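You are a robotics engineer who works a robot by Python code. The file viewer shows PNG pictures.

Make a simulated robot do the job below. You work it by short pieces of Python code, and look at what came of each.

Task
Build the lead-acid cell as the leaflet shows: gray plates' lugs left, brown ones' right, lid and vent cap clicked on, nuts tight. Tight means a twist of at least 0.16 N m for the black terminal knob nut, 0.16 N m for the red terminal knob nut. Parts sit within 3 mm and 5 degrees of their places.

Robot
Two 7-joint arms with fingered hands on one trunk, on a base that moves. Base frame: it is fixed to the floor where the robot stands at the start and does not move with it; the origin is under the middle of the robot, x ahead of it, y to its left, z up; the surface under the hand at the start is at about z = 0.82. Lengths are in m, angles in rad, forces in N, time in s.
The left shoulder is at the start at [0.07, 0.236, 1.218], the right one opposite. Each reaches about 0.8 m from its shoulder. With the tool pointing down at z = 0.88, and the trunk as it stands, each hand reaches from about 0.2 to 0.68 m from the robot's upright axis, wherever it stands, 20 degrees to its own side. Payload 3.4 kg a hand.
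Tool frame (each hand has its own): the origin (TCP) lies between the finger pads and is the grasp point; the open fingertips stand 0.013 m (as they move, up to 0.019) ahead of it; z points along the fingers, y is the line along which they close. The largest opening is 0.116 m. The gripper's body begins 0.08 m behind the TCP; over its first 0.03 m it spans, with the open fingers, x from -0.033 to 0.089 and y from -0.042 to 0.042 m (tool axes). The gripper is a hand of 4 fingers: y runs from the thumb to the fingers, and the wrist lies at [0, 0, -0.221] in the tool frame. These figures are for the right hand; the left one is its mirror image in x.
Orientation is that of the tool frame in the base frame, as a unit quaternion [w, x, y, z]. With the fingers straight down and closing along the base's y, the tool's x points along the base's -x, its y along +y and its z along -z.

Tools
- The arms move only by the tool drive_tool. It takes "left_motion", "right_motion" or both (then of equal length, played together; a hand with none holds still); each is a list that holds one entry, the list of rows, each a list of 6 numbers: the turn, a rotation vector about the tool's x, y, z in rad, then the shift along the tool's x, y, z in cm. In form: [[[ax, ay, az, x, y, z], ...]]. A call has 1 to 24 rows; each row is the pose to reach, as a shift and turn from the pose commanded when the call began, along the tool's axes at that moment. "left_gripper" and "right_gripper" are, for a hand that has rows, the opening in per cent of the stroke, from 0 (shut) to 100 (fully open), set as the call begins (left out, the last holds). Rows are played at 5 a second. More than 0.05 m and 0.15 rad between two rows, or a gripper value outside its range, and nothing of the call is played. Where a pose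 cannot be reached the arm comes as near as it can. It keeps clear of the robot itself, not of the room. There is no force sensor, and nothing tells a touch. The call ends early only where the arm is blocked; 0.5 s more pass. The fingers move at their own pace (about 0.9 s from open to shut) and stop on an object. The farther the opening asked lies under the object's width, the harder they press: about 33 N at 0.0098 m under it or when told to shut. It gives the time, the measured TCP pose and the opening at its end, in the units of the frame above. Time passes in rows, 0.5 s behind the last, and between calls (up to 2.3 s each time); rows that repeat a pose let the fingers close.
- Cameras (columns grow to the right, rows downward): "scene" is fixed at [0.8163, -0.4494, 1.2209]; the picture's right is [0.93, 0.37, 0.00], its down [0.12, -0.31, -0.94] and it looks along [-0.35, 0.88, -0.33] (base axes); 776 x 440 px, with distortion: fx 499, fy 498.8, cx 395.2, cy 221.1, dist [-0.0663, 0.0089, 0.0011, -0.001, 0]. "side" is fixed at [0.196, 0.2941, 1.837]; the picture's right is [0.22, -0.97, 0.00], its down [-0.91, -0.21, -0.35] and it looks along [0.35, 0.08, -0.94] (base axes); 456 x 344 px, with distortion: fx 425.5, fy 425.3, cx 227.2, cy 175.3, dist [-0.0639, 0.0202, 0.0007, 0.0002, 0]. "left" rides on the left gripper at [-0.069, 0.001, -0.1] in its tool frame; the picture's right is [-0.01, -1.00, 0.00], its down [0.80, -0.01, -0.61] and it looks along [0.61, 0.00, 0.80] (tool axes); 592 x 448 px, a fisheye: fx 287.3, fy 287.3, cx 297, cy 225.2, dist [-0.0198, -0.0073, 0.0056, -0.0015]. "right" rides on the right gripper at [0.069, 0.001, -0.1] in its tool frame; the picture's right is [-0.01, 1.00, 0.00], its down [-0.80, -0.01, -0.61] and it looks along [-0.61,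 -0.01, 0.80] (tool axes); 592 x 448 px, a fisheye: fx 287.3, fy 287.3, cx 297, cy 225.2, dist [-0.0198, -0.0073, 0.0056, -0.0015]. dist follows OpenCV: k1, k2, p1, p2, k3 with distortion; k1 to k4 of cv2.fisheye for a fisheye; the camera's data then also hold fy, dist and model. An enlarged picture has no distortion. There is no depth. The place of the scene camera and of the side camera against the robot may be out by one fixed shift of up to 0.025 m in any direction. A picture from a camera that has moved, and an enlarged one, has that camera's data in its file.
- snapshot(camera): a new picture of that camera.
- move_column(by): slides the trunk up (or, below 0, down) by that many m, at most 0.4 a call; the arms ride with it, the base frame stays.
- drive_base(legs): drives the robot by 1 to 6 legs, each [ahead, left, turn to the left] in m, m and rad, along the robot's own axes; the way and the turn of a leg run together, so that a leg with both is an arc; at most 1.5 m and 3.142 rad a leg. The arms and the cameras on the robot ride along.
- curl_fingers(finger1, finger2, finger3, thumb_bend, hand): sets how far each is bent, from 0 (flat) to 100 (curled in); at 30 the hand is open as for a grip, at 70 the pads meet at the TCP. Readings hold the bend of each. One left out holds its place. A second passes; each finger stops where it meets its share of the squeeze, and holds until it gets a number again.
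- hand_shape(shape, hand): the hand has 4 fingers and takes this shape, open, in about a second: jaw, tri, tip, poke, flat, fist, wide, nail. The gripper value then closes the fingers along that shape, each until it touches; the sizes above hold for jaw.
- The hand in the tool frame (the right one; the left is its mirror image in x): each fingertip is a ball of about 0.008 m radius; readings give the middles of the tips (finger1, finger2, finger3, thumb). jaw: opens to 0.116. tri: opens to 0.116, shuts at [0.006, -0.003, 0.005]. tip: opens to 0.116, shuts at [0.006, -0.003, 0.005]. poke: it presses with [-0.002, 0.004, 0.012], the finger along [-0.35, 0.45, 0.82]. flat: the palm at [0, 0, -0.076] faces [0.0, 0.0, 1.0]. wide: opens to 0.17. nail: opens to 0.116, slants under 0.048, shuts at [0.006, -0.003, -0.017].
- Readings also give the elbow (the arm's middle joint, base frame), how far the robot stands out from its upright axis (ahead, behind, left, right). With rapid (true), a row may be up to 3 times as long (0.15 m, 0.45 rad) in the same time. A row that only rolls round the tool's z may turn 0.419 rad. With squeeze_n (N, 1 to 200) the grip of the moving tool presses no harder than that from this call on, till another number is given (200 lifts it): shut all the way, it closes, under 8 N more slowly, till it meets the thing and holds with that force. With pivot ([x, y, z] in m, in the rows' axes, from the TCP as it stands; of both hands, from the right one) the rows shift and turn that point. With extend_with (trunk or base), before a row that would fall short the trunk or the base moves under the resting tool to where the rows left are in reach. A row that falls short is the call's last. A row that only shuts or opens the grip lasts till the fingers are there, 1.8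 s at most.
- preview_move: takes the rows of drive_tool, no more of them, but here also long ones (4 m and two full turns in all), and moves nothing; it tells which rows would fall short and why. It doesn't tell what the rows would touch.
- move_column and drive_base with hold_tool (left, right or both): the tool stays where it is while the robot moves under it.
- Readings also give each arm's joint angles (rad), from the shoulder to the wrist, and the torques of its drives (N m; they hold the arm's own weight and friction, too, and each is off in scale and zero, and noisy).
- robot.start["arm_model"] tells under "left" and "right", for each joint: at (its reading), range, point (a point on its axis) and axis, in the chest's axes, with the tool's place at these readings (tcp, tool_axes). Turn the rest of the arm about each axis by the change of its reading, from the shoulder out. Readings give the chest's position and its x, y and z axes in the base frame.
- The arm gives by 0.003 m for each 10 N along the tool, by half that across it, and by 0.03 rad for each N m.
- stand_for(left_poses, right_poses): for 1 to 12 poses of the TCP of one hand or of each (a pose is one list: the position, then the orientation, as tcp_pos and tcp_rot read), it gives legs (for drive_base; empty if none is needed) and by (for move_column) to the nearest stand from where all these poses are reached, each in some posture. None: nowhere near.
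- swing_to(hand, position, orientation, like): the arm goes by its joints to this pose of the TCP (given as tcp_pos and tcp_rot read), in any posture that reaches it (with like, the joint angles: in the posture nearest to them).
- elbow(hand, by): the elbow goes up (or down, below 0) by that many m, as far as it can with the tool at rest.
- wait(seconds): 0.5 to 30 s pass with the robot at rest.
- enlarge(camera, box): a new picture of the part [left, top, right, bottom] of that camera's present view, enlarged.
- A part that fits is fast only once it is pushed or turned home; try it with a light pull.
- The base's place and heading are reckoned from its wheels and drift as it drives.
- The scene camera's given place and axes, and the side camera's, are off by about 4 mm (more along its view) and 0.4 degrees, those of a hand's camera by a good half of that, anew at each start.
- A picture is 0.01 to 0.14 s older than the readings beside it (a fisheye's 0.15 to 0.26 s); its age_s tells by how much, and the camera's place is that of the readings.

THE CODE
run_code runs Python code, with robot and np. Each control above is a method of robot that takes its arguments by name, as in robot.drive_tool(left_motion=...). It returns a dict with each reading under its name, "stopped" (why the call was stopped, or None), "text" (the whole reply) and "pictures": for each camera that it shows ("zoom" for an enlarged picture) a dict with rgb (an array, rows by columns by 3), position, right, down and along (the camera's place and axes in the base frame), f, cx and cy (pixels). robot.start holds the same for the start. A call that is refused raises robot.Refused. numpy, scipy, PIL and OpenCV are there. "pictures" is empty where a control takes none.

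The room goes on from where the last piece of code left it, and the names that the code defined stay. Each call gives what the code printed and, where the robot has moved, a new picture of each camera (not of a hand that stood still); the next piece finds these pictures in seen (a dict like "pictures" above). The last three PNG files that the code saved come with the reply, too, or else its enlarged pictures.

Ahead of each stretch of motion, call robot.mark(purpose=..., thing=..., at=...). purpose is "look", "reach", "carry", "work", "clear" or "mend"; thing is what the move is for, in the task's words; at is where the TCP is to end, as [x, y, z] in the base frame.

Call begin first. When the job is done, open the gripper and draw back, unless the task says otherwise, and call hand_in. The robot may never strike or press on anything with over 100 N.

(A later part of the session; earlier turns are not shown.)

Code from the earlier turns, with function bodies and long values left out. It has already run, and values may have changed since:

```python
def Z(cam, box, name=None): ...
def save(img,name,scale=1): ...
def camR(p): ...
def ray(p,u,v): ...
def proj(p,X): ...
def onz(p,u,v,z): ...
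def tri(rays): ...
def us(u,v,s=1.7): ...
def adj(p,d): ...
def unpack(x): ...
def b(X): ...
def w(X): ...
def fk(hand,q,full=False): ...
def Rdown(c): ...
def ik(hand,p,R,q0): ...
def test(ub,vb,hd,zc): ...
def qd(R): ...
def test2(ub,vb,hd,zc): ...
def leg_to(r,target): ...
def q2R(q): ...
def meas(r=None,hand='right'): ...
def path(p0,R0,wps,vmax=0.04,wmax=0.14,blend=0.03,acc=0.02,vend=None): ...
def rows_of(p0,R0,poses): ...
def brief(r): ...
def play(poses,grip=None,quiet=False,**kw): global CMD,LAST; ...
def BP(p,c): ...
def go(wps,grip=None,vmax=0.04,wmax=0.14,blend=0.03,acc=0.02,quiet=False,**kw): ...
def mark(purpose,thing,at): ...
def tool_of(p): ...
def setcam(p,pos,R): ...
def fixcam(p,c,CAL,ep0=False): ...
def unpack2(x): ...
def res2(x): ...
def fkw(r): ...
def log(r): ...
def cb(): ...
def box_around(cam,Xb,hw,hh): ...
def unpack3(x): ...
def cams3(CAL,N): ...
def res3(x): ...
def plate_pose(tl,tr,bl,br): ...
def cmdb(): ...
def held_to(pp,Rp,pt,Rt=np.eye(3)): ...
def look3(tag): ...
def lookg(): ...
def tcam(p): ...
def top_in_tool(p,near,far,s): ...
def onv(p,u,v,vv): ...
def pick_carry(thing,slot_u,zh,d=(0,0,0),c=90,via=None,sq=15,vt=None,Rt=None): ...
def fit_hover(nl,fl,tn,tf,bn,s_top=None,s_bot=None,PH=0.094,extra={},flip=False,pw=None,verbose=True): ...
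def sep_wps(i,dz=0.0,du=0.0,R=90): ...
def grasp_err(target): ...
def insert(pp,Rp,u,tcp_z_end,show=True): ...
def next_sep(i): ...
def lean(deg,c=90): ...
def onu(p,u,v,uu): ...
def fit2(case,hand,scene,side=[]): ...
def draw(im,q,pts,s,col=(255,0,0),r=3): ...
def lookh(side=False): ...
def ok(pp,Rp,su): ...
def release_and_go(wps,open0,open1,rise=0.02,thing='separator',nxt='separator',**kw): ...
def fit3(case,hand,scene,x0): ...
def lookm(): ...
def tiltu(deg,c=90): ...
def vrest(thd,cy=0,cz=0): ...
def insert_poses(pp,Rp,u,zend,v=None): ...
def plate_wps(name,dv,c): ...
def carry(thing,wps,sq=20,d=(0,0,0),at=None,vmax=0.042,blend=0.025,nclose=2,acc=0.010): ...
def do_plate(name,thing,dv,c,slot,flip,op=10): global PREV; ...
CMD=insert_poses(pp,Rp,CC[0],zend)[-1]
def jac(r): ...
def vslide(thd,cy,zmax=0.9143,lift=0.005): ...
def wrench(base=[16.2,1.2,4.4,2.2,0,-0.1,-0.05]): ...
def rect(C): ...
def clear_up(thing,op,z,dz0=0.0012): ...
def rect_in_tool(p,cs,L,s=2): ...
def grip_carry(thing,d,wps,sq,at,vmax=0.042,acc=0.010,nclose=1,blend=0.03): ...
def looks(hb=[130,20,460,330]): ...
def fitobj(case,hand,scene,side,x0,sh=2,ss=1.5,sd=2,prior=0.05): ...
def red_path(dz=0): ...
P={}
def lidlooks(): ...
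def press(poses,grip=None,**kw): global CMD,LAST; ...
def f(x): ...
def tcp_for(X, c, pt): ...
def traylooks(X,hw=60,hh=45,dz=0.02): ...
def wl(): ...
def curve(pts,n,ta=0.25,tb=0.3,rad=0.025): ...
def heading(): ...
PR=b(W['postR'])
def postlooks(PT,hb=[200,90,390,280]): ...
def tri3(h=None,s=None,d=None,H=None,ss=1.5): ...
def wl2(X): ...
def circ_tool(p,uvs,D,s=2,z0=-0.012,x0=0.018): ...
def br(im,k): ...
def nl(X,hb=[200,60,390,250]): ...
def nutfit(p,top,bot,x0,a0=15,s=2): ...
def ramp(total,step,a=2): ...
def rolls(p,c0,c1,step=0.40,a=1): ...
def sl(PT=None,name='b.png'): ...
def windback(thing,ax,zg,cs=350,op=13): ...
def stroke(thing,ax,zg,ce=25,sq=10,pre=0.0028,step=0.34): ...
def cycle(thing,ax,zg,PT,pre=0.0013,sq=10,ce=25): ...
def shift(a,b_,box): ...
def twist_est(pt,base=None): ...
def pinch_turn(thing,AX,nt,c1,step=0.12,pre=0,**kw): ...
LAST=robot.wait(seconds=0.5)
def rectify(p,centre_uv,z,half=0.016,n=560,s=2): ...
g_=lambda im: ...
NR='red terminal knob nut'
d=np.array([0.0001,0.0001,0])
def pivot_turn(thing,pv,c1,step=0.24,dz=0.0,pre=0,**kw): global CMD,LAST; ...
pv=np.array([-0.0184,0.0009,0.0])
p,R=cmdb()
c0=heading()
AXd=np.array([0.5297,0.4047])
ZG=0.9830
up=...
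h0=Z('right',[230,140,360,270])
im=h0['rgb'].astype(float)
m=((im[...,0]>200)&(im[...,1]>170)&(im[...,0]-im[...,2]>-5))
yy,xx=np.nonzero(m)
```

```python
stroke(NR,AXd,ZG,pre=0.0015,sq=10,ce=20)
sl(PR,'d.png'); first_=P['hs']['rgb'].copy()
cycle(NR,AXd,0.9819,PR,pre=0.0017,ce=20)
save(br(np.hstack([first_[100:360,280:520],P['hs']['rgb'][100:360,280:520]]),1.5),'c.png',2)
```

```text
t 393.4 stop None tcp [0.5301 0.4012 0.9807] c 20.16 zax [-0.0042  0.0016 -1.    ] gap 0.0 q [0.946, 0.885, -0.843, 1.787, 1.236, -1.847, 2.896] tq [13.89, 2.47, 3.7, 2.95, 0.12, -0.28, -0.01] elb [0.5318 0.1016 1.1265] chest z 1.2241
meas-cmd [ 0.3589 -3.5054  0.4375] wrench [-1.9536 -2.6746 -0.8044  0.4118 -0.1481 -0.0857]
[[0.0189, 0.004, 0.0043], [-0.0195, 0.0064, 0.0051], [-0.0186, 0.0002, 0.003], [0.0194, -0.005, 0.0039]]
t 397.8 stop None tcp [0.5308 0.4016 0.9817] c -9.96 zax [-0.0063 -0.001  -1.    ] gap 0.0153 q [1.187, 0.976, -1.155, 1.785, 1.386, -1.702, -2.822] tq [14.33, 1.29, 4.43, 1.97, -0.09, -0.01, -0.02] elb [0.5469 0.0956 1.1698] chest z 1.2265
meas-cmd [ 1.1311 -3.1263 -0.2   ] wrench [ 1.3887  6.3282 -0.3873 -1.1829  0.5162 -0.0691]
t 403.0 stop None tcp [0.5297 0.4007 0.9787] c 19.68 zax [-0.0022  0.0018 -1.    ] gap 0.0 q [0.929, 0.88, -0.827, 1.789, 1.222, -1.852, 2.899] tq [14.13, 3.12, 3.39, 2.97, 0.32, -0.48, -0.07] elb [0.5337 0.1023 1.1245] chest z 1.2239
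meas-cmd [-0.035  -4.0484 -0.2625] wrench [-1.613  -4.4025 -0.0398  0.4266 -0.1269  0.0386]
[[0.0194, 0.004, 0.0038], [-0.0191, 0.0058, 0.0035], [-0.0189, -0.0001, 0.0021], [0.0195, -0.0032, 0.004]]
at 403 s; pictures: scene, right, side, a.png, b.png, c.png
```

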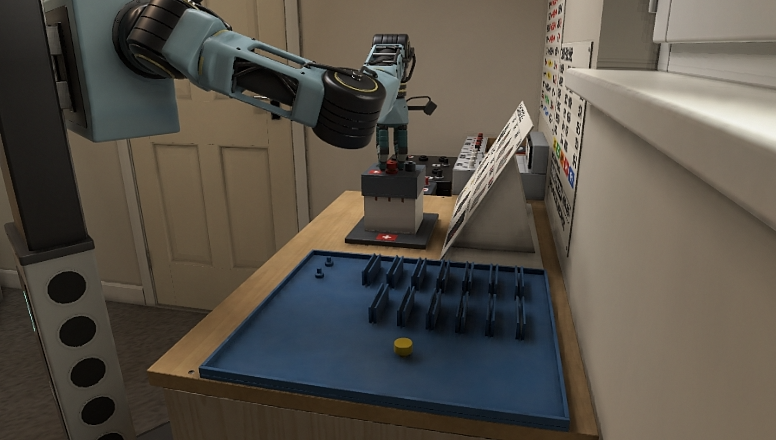

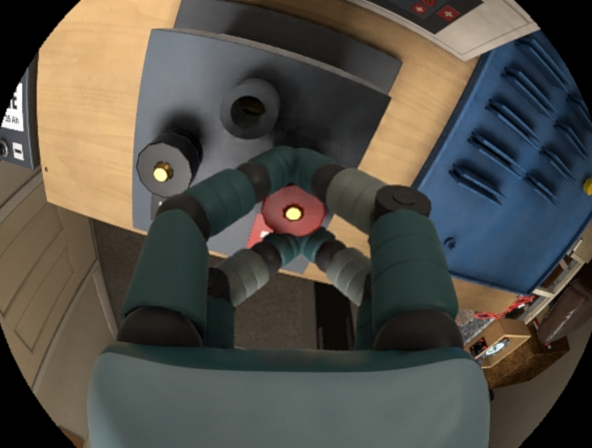

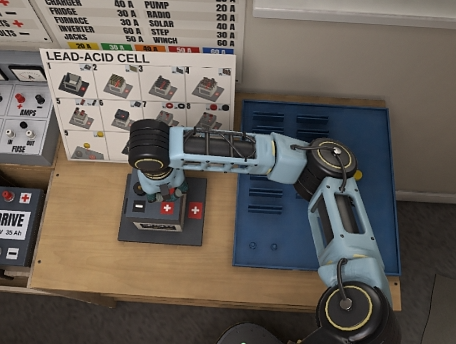

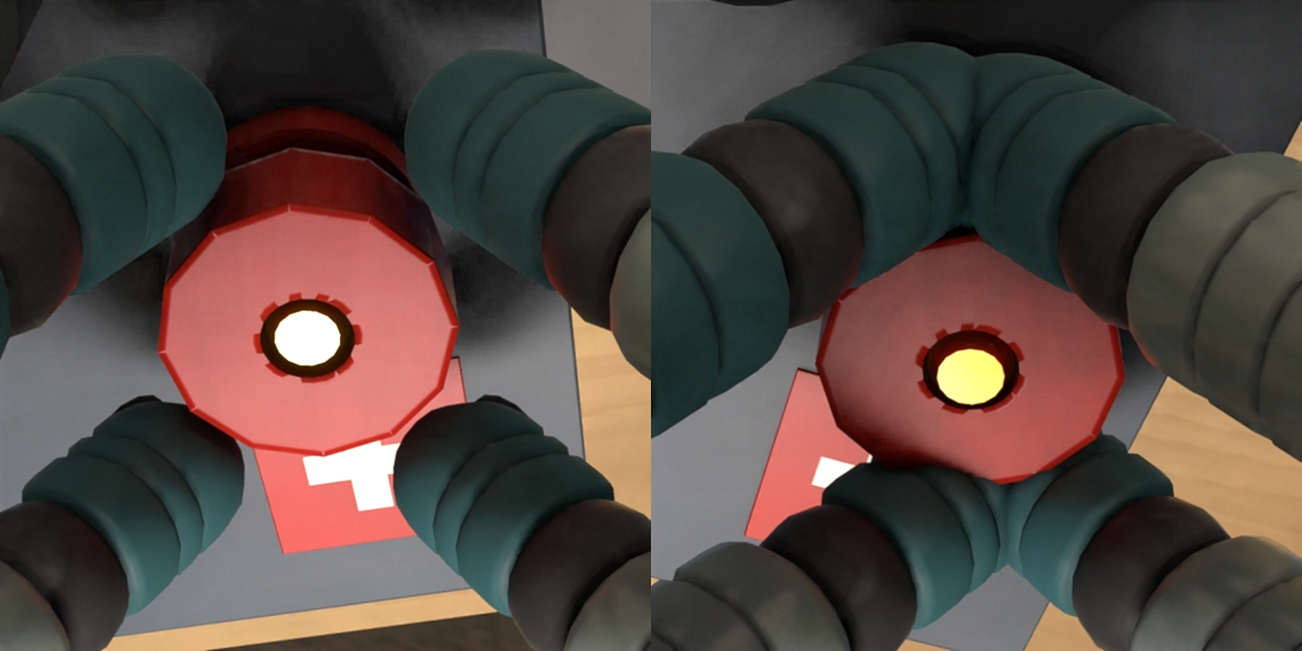

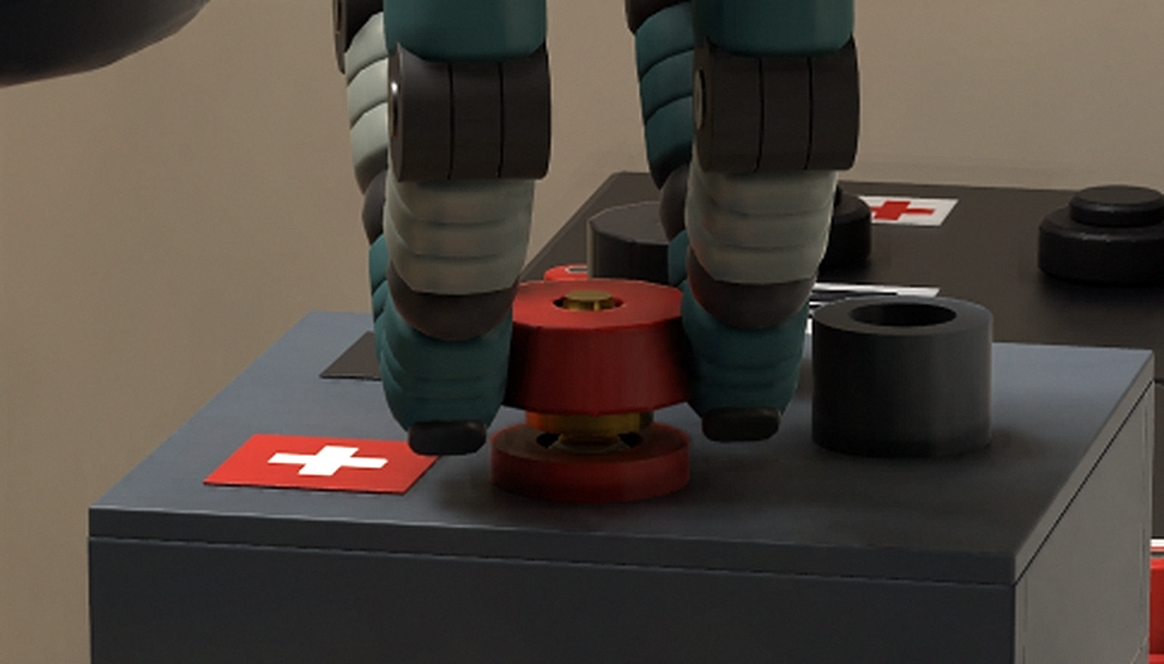

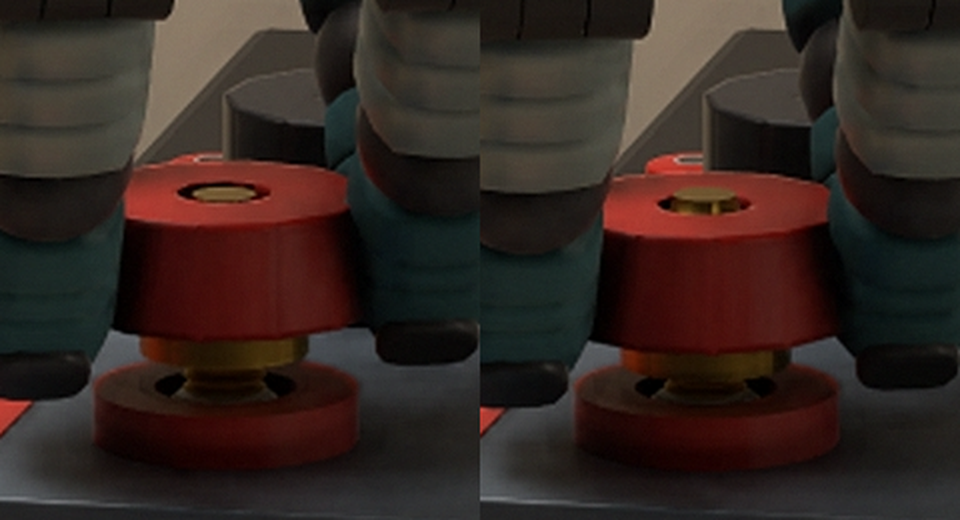

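```python
cycle(NR,AXd,0.9807,PR,pre=0.0017,ce=20)
```

```text
t 407.4 stop None tcp [0.5313 0.4007 0.9805] c -9.96 zax [-0.0007 -0.0039 -1.    ] gap 0.0158 q [1.192, 0.977, -1.164, 1.787, 1.384, -1.698, -2.82] tq [14.32, 1.39, 4.07, 2.69, -0.1, 0.01, -0.03] elb [0.5458 0.0954 1.1679] chest z 1.2237
meas-cmd [ 1.5925 -4.0134 -0.2   ] wrench [-0.7804  3.4061 -0.6479 -0.5835 -0.064  -0.0511]
t 412.8 stop None tcp [0.5302 0.4029 0.9782] c 20.04 zax [-0.0024  0.0038 -1.    ] gap 0.0 q [0.911, 0.866, -0.801, 1.785, 1.208, -1.864, 2.889] tq [14.29, 2.55, 3.62, 2.81, -0.05, -0.01, -0.01] elb [0.5272 0.1019 1.1225] chest z 1.2234
meas-cmd [ 0.5376 -1.8118  0.4375] wrench [-1.1239 -1.4623 -1.0324  0.3404 -0.2458 -0.0492]
[[0.0185, 0.0032, 0.0038], [-0.0194, 0.0059, 0.0056], [-0.0186, -0.0006, 0.0032], [0.0202, -0.0056, 0.0043]]
at 413 s; pictures: scene, side, c.png, a.png, b.png
```

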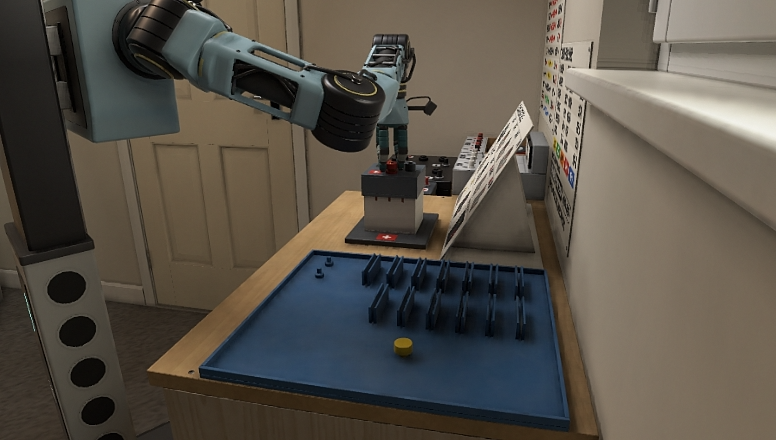

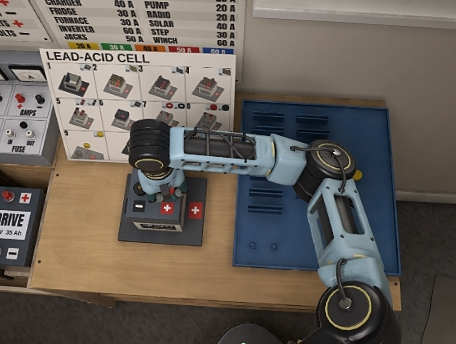

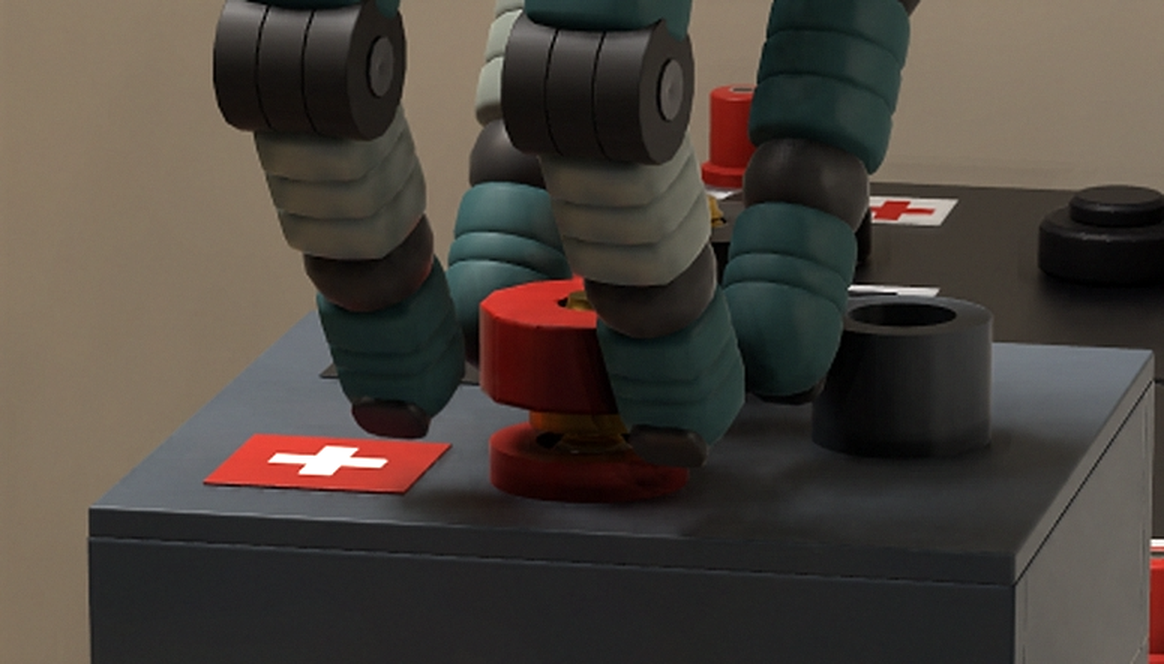

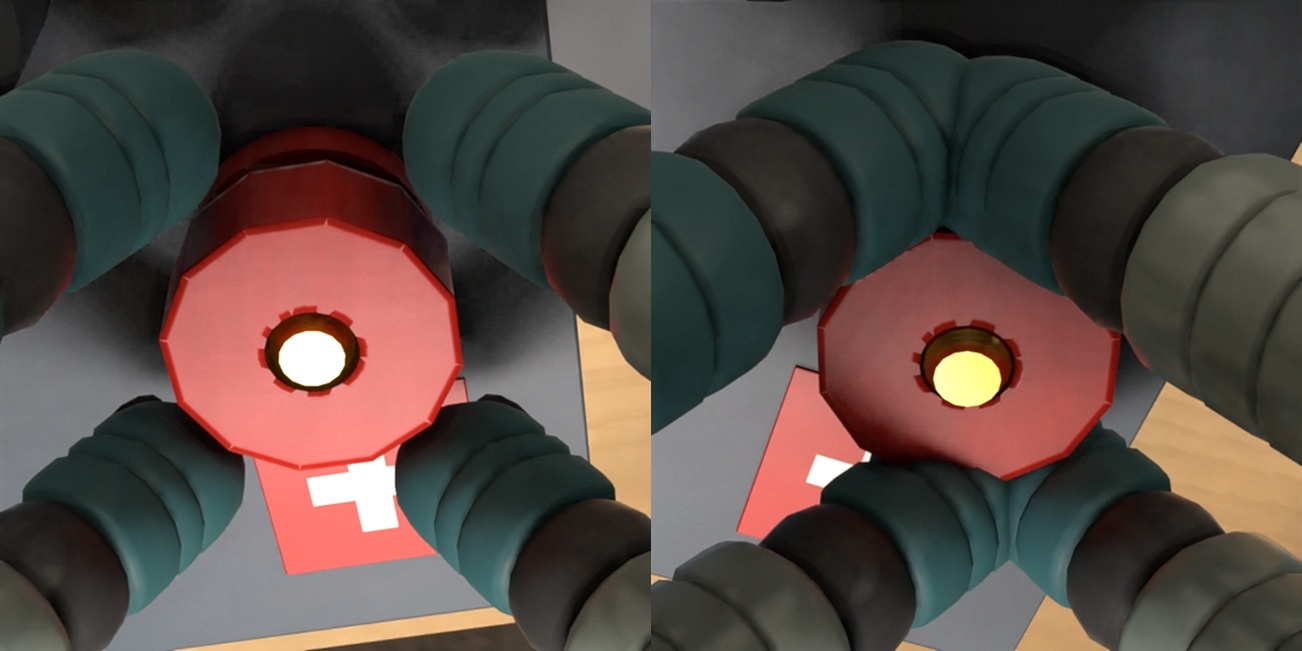

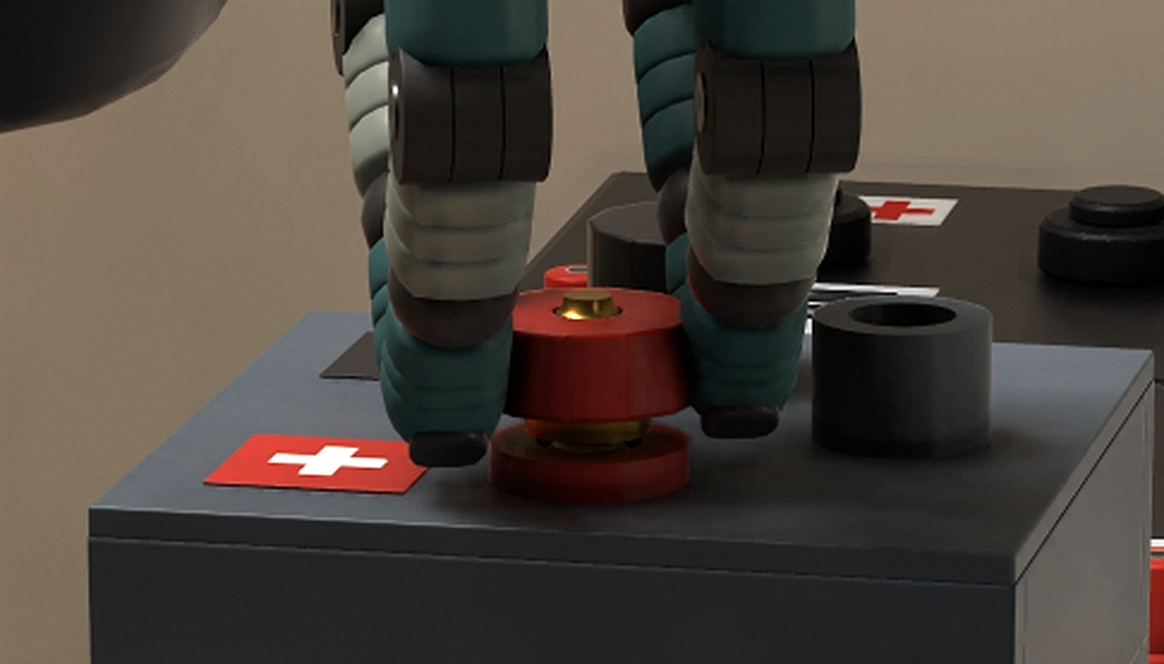

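```python
print(cmdb(), heading(), meas())
```

```text
(array([0.5297, 0.4047, 0.9778]), array([[ 0.9397,  0.342 ,  0.    ],
       [ 0.342 , -0.9397,  0.    ],
       [ 0.    ,  0.    , -1.    ]])) 20.0 (array([0.4574, 0.484 , 0.9782]), array([[ 0.8709,  0.4914, -0.003 ],
       [ 0.4914, -0.8709,  0.0034],
       [-0.0009, -0.0044, -1.    ]]))
at 413 s; pictures: none, as the robot has not moved
```

```python
windback(NR,AXd,0.9795)
sl(PR,'c.png')
h0=Z('right',[230,140,360,270])
stroke(NR,AXd,0.9795,pre=0.0017,sq=10,ce=100)
h1=Z('right',[230,140,360,270])
save(br(np.hstack([h0['rgb'],h1['rgb']]),1.4),'a.png',1.1); sl(PR)
print(LAST['right_joint torques'])
```

```text
t 417.3 stop None tcp [0.5294 0.4009 0.9796] c -9.96 zax [-0.0043 -0.0013 -1.    ] gap 0.0158 q [1.15, 0.967, -1.121, 1.784, 1.365, -1.71, -2.827] tq [14.41, 1.77, 4.17, 1.98, -0.11, -0.02, -0.11] elb [0.5453 0.0943 1.1679] chest z 1.2254
meas-cmd [-0.2984 -3.8021  0.1   ] wrench [ 1.7555  4.7441 -0.5917 -0.9049  0.4765  0.0315]
t 421.5 stop None tcp [0.53   0.4011 0.9773] c 100.15 zax [-0.0014 -0.0014 -1.    ] gap 0.0 q [0.998, 0.911, -0.925, 1.784, 1.269, -1.801, 1.511] tq [14.58, 2.62, 3.75, 2.88, 0.04, 0.26, 0.0] elb [0.538  0.101  1.1379] chest z 1.2245
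meas-cmd [ 0.3425 -3.604   0.4375] wrench [-0.9869 -1.792  -0.8702  0.6167 -0.1709 -0.0367]
[[0.0193, 0.0039, 0.0025], [-0.019, 0.0067, 0.004], [-0.0189, -0.0015, 0.0028], [0.0192, -0.0054, 0.004]]
[14.58, 2.62, 3.75, 2.88, 0.04, 0.26, 0.0]
at 422 s; pictures: scene, right, side, c.png, a.png, b.png
```

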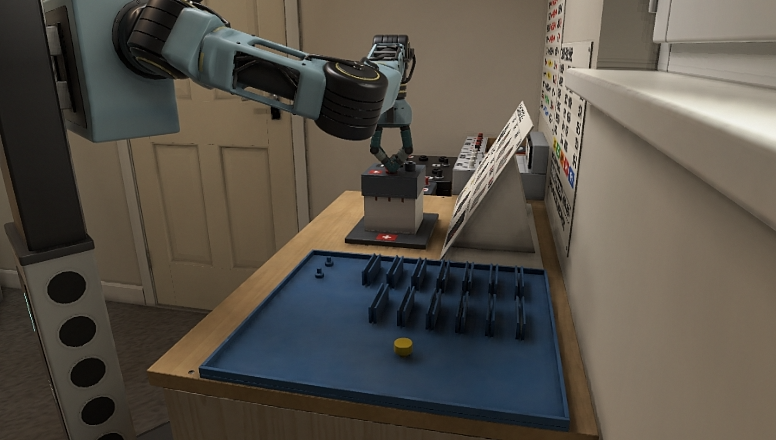

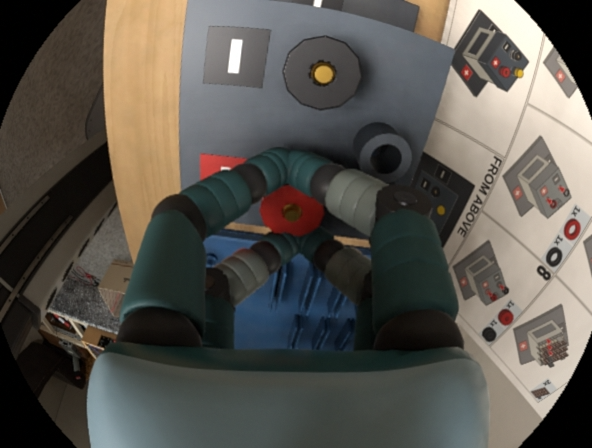

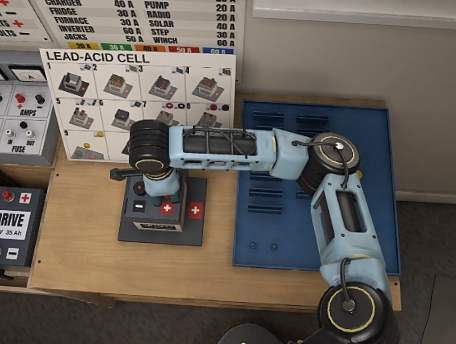

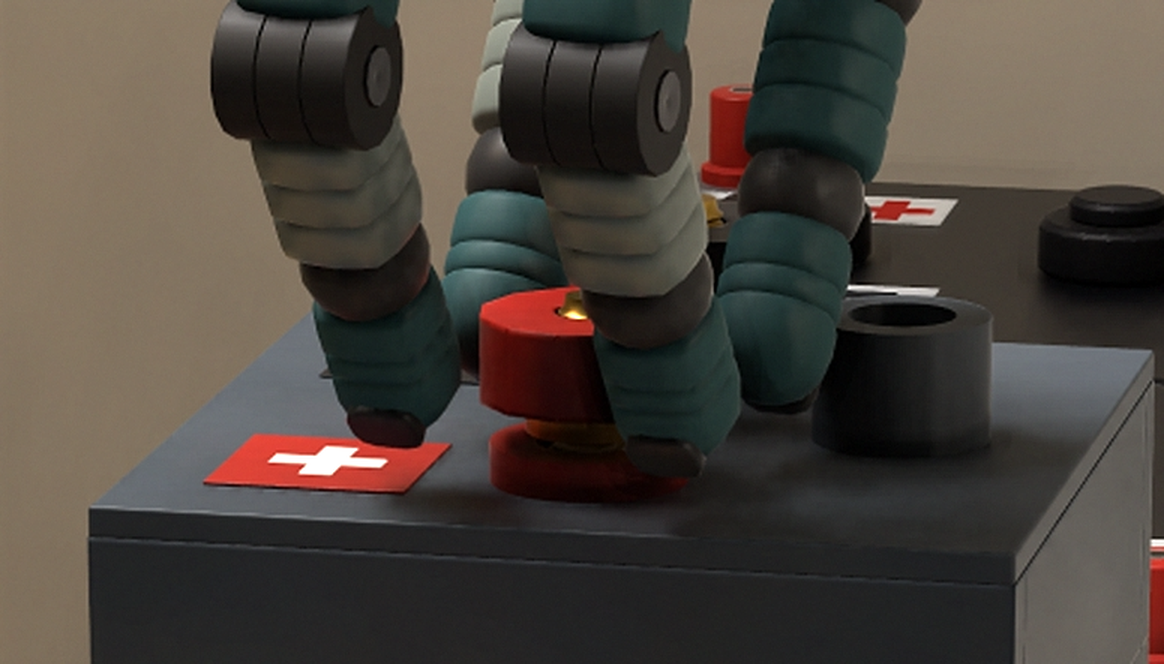

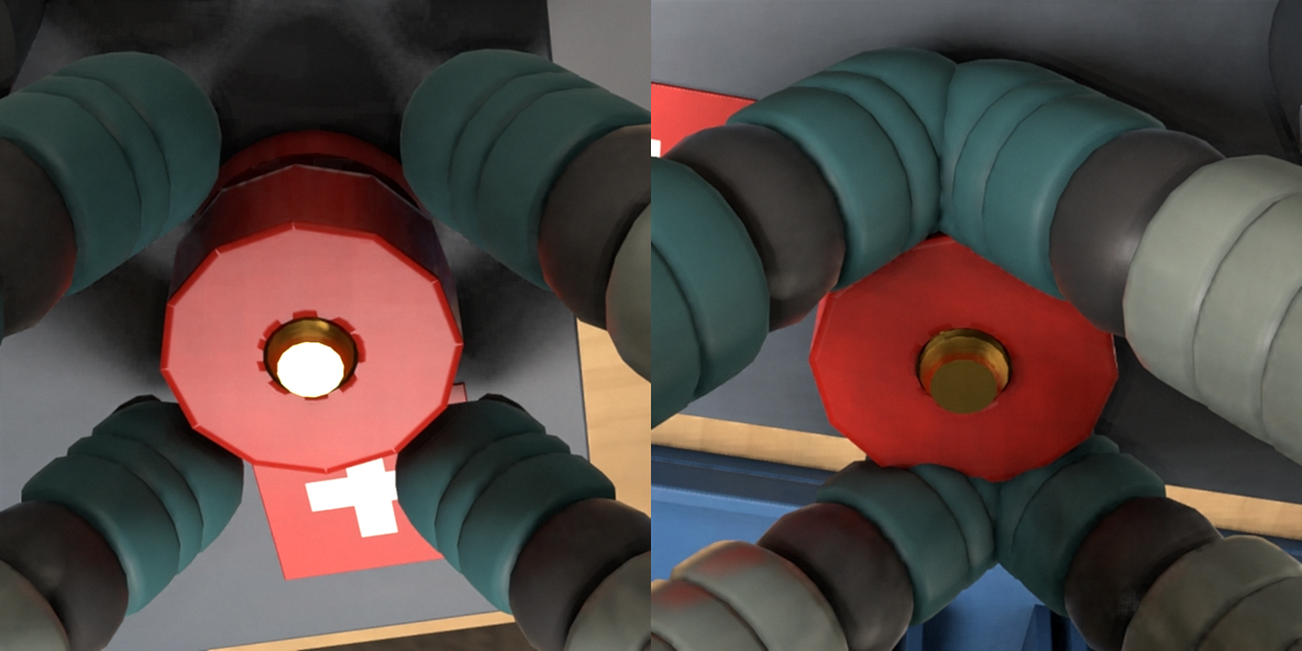

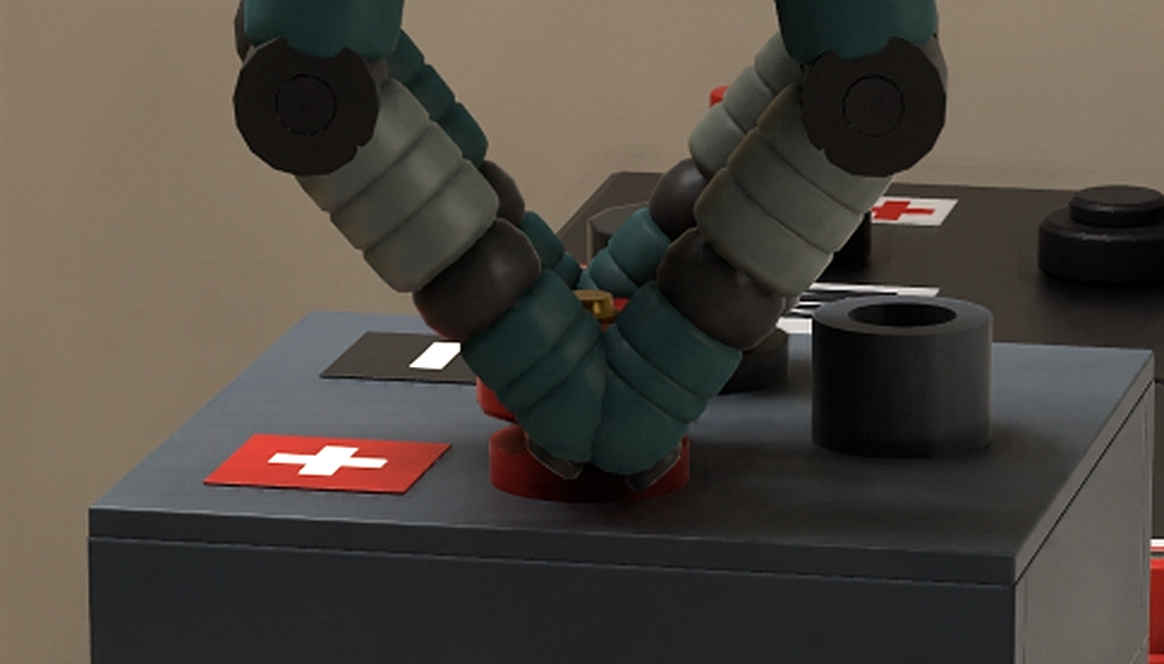

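```python
nt=np.array([0.019,0,0])
c=100
pc=tcp_for([AXd[0],AXd[1],0.9788],c,nt); p0,_=cmdb(); d=pc-np.array([AXd[0],AXd[1],0.9788])
A=np.array([AXd[0],AXd[1],0])
mark('reach',NR,pc)
press([BP(A+[0,0,0.9795],c),BP(A+d*0.1+[0,0,0.984],c),BP(A+d*0.33+[0,0,0.989],c)],grip=14)
press([BP(A+d*0.65+[0,0,0.9885],c),BP(A+d*0.95+[0,0,0.984],c),BP(A+d+[0,0,0.980],c),BP(pc,c)],grip=28)
B0=np.array(LAST['right_joint torques']); print(B0)
P['h']=Z('right',[200,60,390,250]); save(br(P['h']['rgb'],1.5),'a.png',2); sl(PR)
print(LAST['right_fingertips'])
```

```text
t 423.1 stop None tcp [0.5317 0.3947 0.9887] c 100.15 zax [ 0.  0. -1.] gap 0.015 q [1.007, 0.934, -0.906, 1.808, 1.292, -1.826, 1.513] tq [14.2, 2.35, 4.23, 2.98, -0.1, 0.07, -0.07] elb [0.5374 0.0954 1.1425] chest z 1.2244
meas-cmd [ 0.9387 -3.7894 -0.3   ] wrench [-1.3508 -1.9837 -0.9139  0.6906 -0.1479 -0.0359]
t 424.2 stop None tcp [0.5331 0.3843 0.9791] c 100.15 zax [ 0.     -0.0028 -1.    ] gap 0.0305 q [0.969, 0.979, -0.901, 1.843, 1.293, -1.794, 1.506] tq [13.49, 3.5, 3.9, 2.82, 0.05, -0.02, 0.0] elb [0.5397 0.0825 1.1396] chest z 1.2244
meas-cmd [ 0.1387 -1.7232  0.3   ] wrench [-1.1865 -6.7951 -2.182   1.6071 -0.0217 -0.0893]
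[13.49  3.5   3.9   2.82  0.05 -0.02  0.  ]
[[0.0188, 0.0246, 0.0053], [-0.0192, 0.0238, 0.0043], [-0.0179, -0.0235, 0.0052], [0.0177, -0.0246, 0.0053]]
at 424 s; pictures: scene, right, side, a.png, b.png
```

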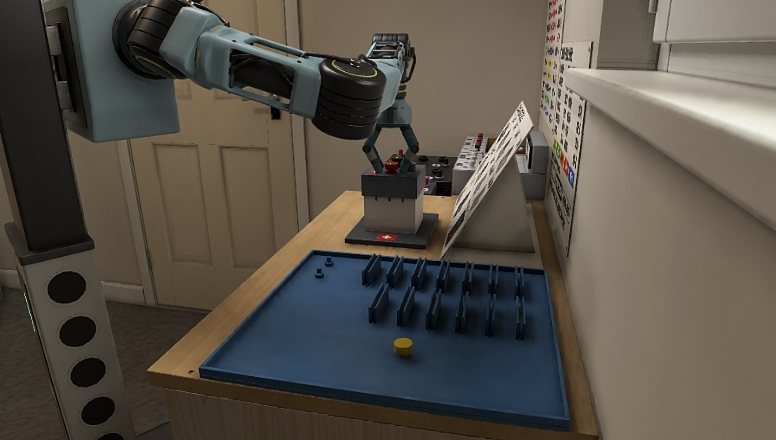

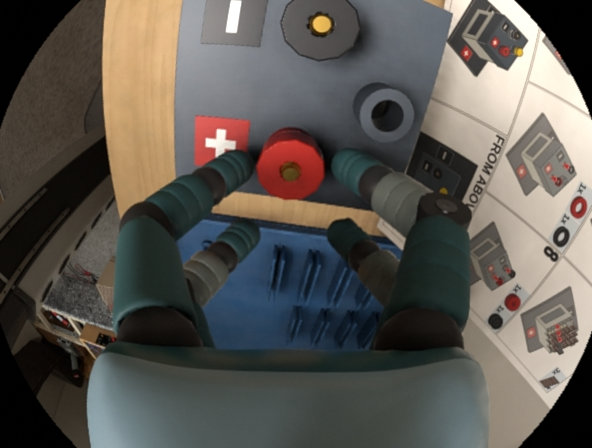

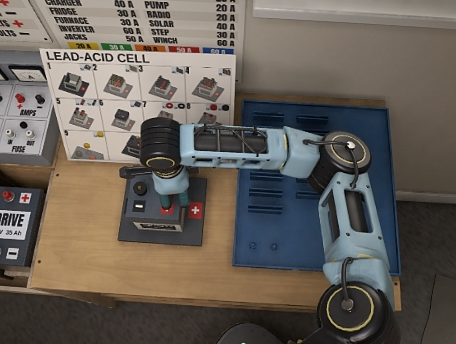

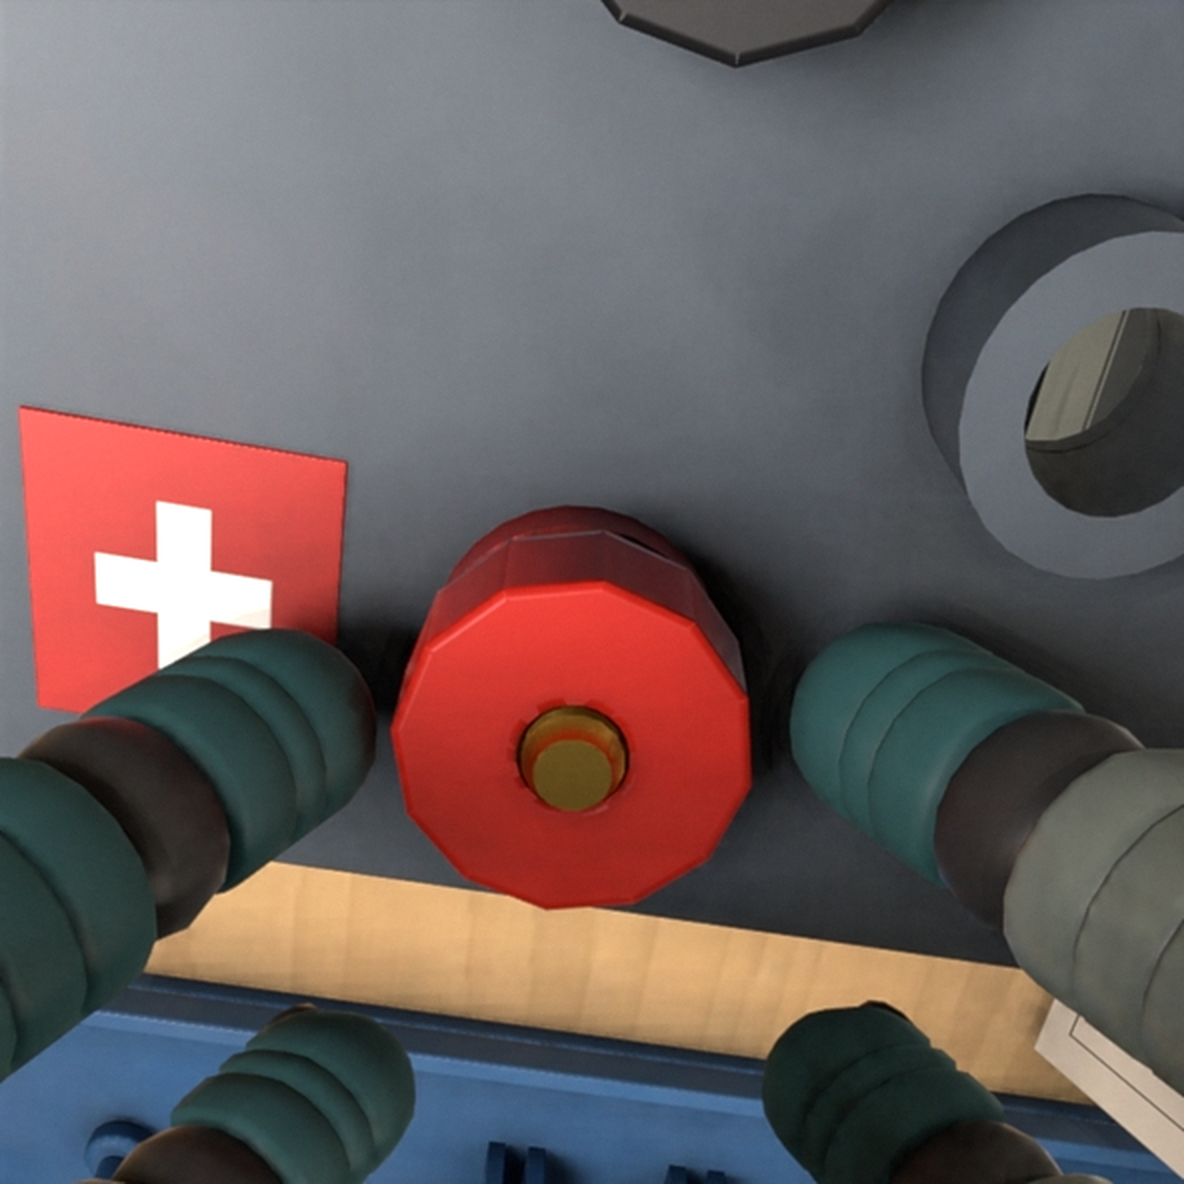

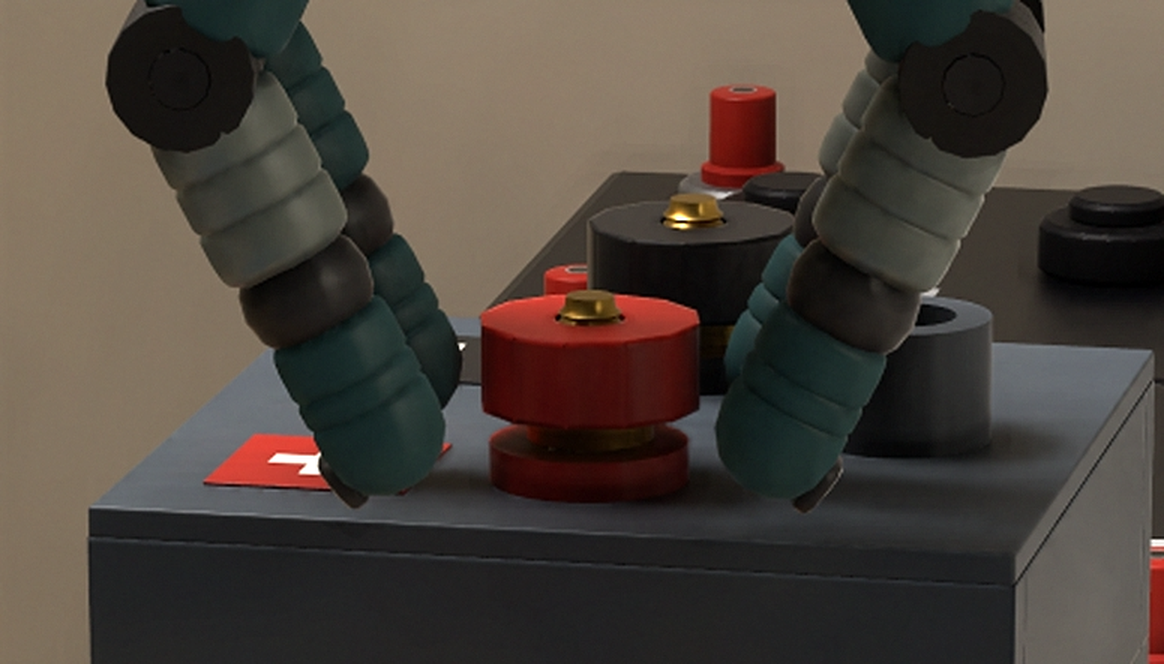

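```python
uv=[(507,583),(602,580),(694,621),(748,694),(751,785),(711,861),(637,904),(549,910),(466,880),(408,817),(391,737),(425,645)]
print(circ_tool(P['h'],uv,0.028,s=2,z0=-0.001,x0=0.019))
print(b(tool_of(P['h'])[0]-CMD[0]))
```

```text
(array([ 0.019 , -0.0007, -0.0013]), array([ 0.29, -0.06, -0.1 , -0.02, -0.13,  0.18,  0.07, -0.1 ,  0.  ,  0.02, -0.11, -0.06]))
[ 0.0011 -0.0023 -0.0003]
at 424 s; pictures: none, as the robot has not moved
```

```python
p,R=cmdb(); AX=p+R@np.array([0.019,-0.0007,0]); nt=np.array([0.0188,-0.0002,0]); print(AX)
pinch_turn(NR,AX,nt,75,step=0.11,pre=2,grip=0,squeeze_n=26)
P['h2']=Z('right',[200,60,390,250]); save(br(P['h2']['rgb'],1.5),'a.png',2); sl(PR)
```

```text
[0.529  0.4046 0.9788]
t 426.2 stop None tcp [0.5232 0.3834 0.978 ] c 74.93 zax [-0.0032  0.005  -1.    ] gap 0.0145 q [0.93, 0.965, -0.862, 1.873, 1.278, -1.81, 1.97] tq [14.97, 3.38, 4.24, 2.64, 0.03, -0.02, -0.01] elb [0.5364 0.0823 1.1343] chest z 1.2244
meas-cmd [-1.1779 -2.9858 -0.8   ] wrench [ 0.3126 -3.3694  0.689   0.6979  0.0885 -0.0307]
[[0.0189, 0.0187, 0.0035], [-0.019, 0.0047, 0.0039], [-0.0191, -0.0049, 0.0035], [0.0175, -0.0168, 0.0028]] F, twist [ 0.1295 -0.0862  2.1478 -0.0119]
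at 426 s; pictures: scene, right, side, a.png, b.png
```

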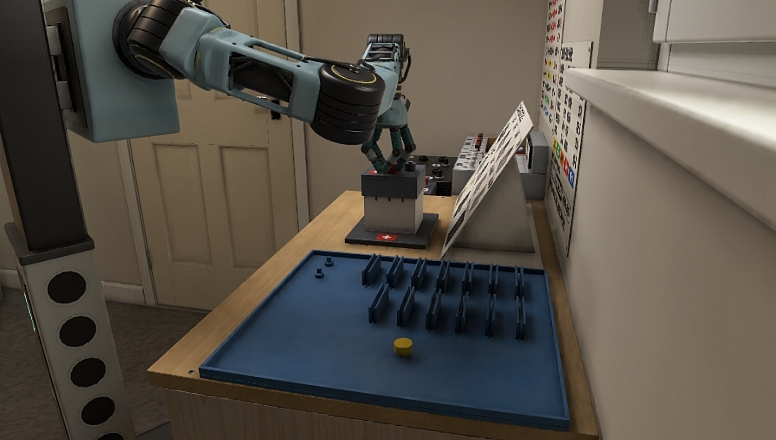

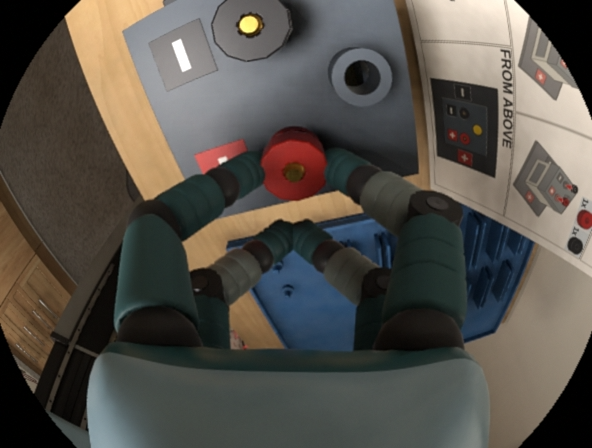

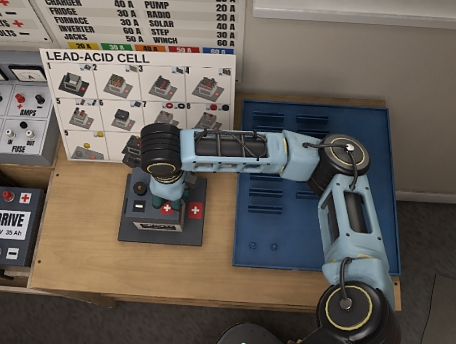

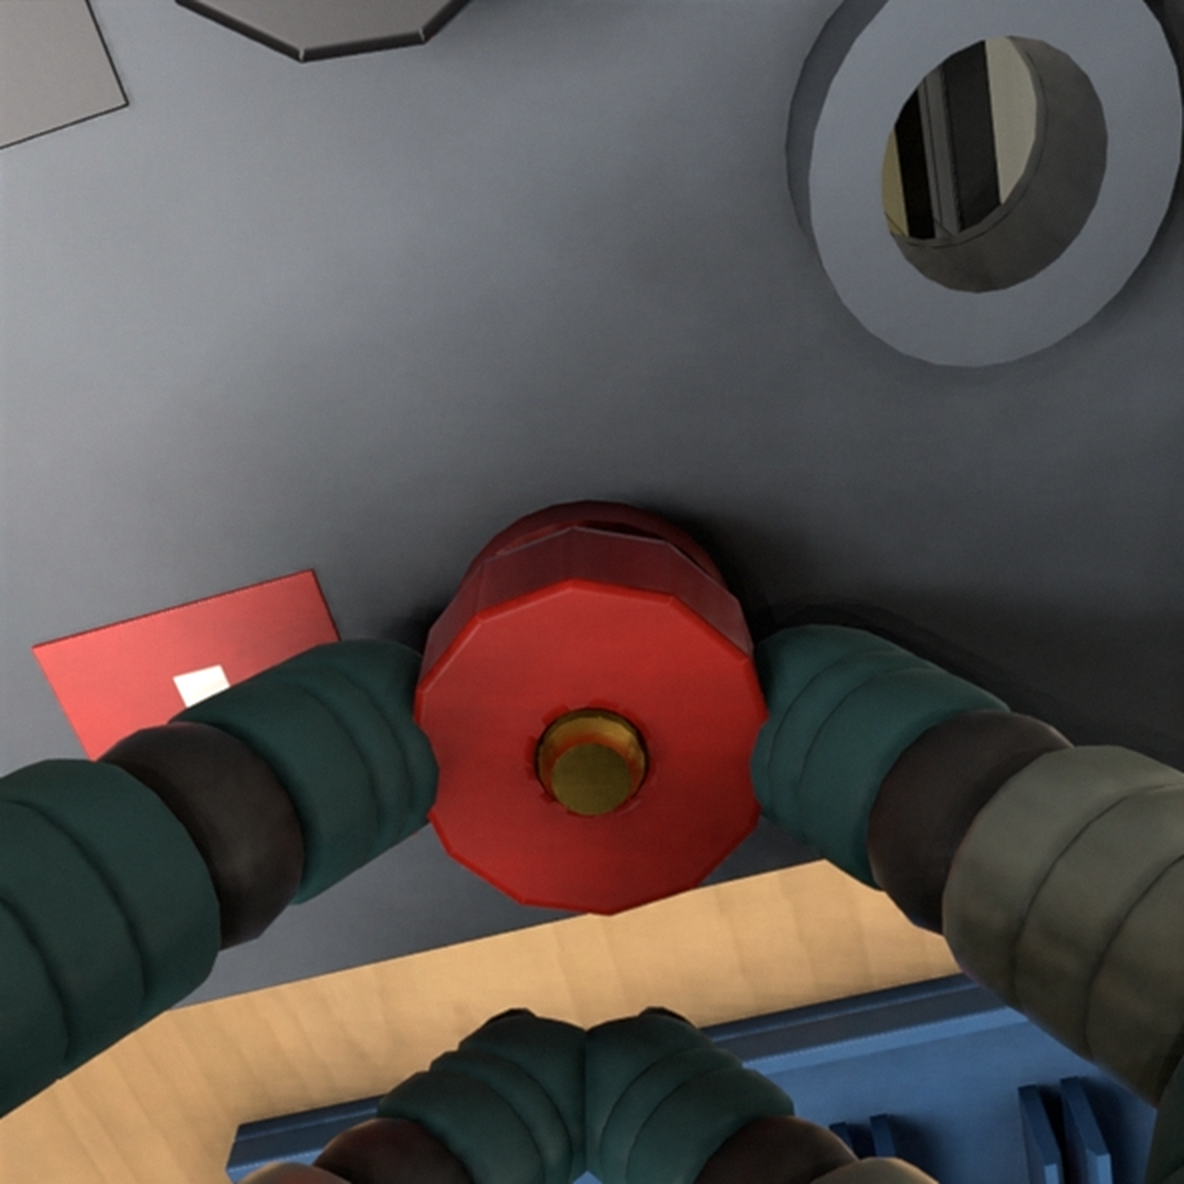

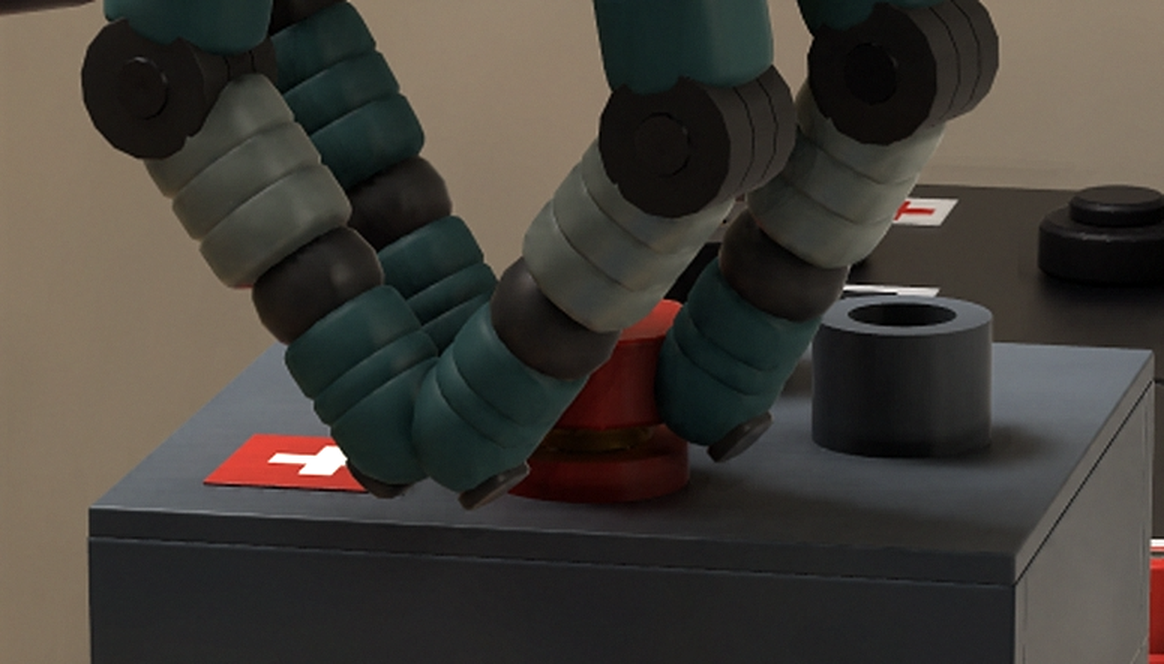

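```python
pinch_turn(NR,AX,nt,45,step=0.135)
P['h2']=Z('right',[200,60,390,250]); save(br(P['h2']['rgb'],1.5),'a.png',2); sl(PR)
```

```text
t 427.6 stop None tcp [0.5158 0.3884 0.9791] c 45.28 zax [-0.0032 -0.0031 -1.    ] gap 0.0145 q [0.901, 0.92, -0.822, 1.874, 1.248, -1.852, 2.505] tq [14.1, 2.55, 4.47, 3.28, 0.08, -0.25, 0.06] elb [0.5304 0.0902 1.1257] chest z 1.2241
meas-cmd [-0.0861 -2.7899  0.3   ] wrench [-2.6154 -4.6414  0.2656  0.9812 -0.1564 -0.2036]
[[0.0189, 0.0187, 0.0035], [-0.019, 0.0047, 0.0039], [-0.0191, -0.0049, 0.0035], [0.0175, -0.0168, 0.0028]] F, twist [-0.5849 -0.8442  2.304   0.0518]
at 428 s; pictures: scene, right, side, a.png, b.png
```

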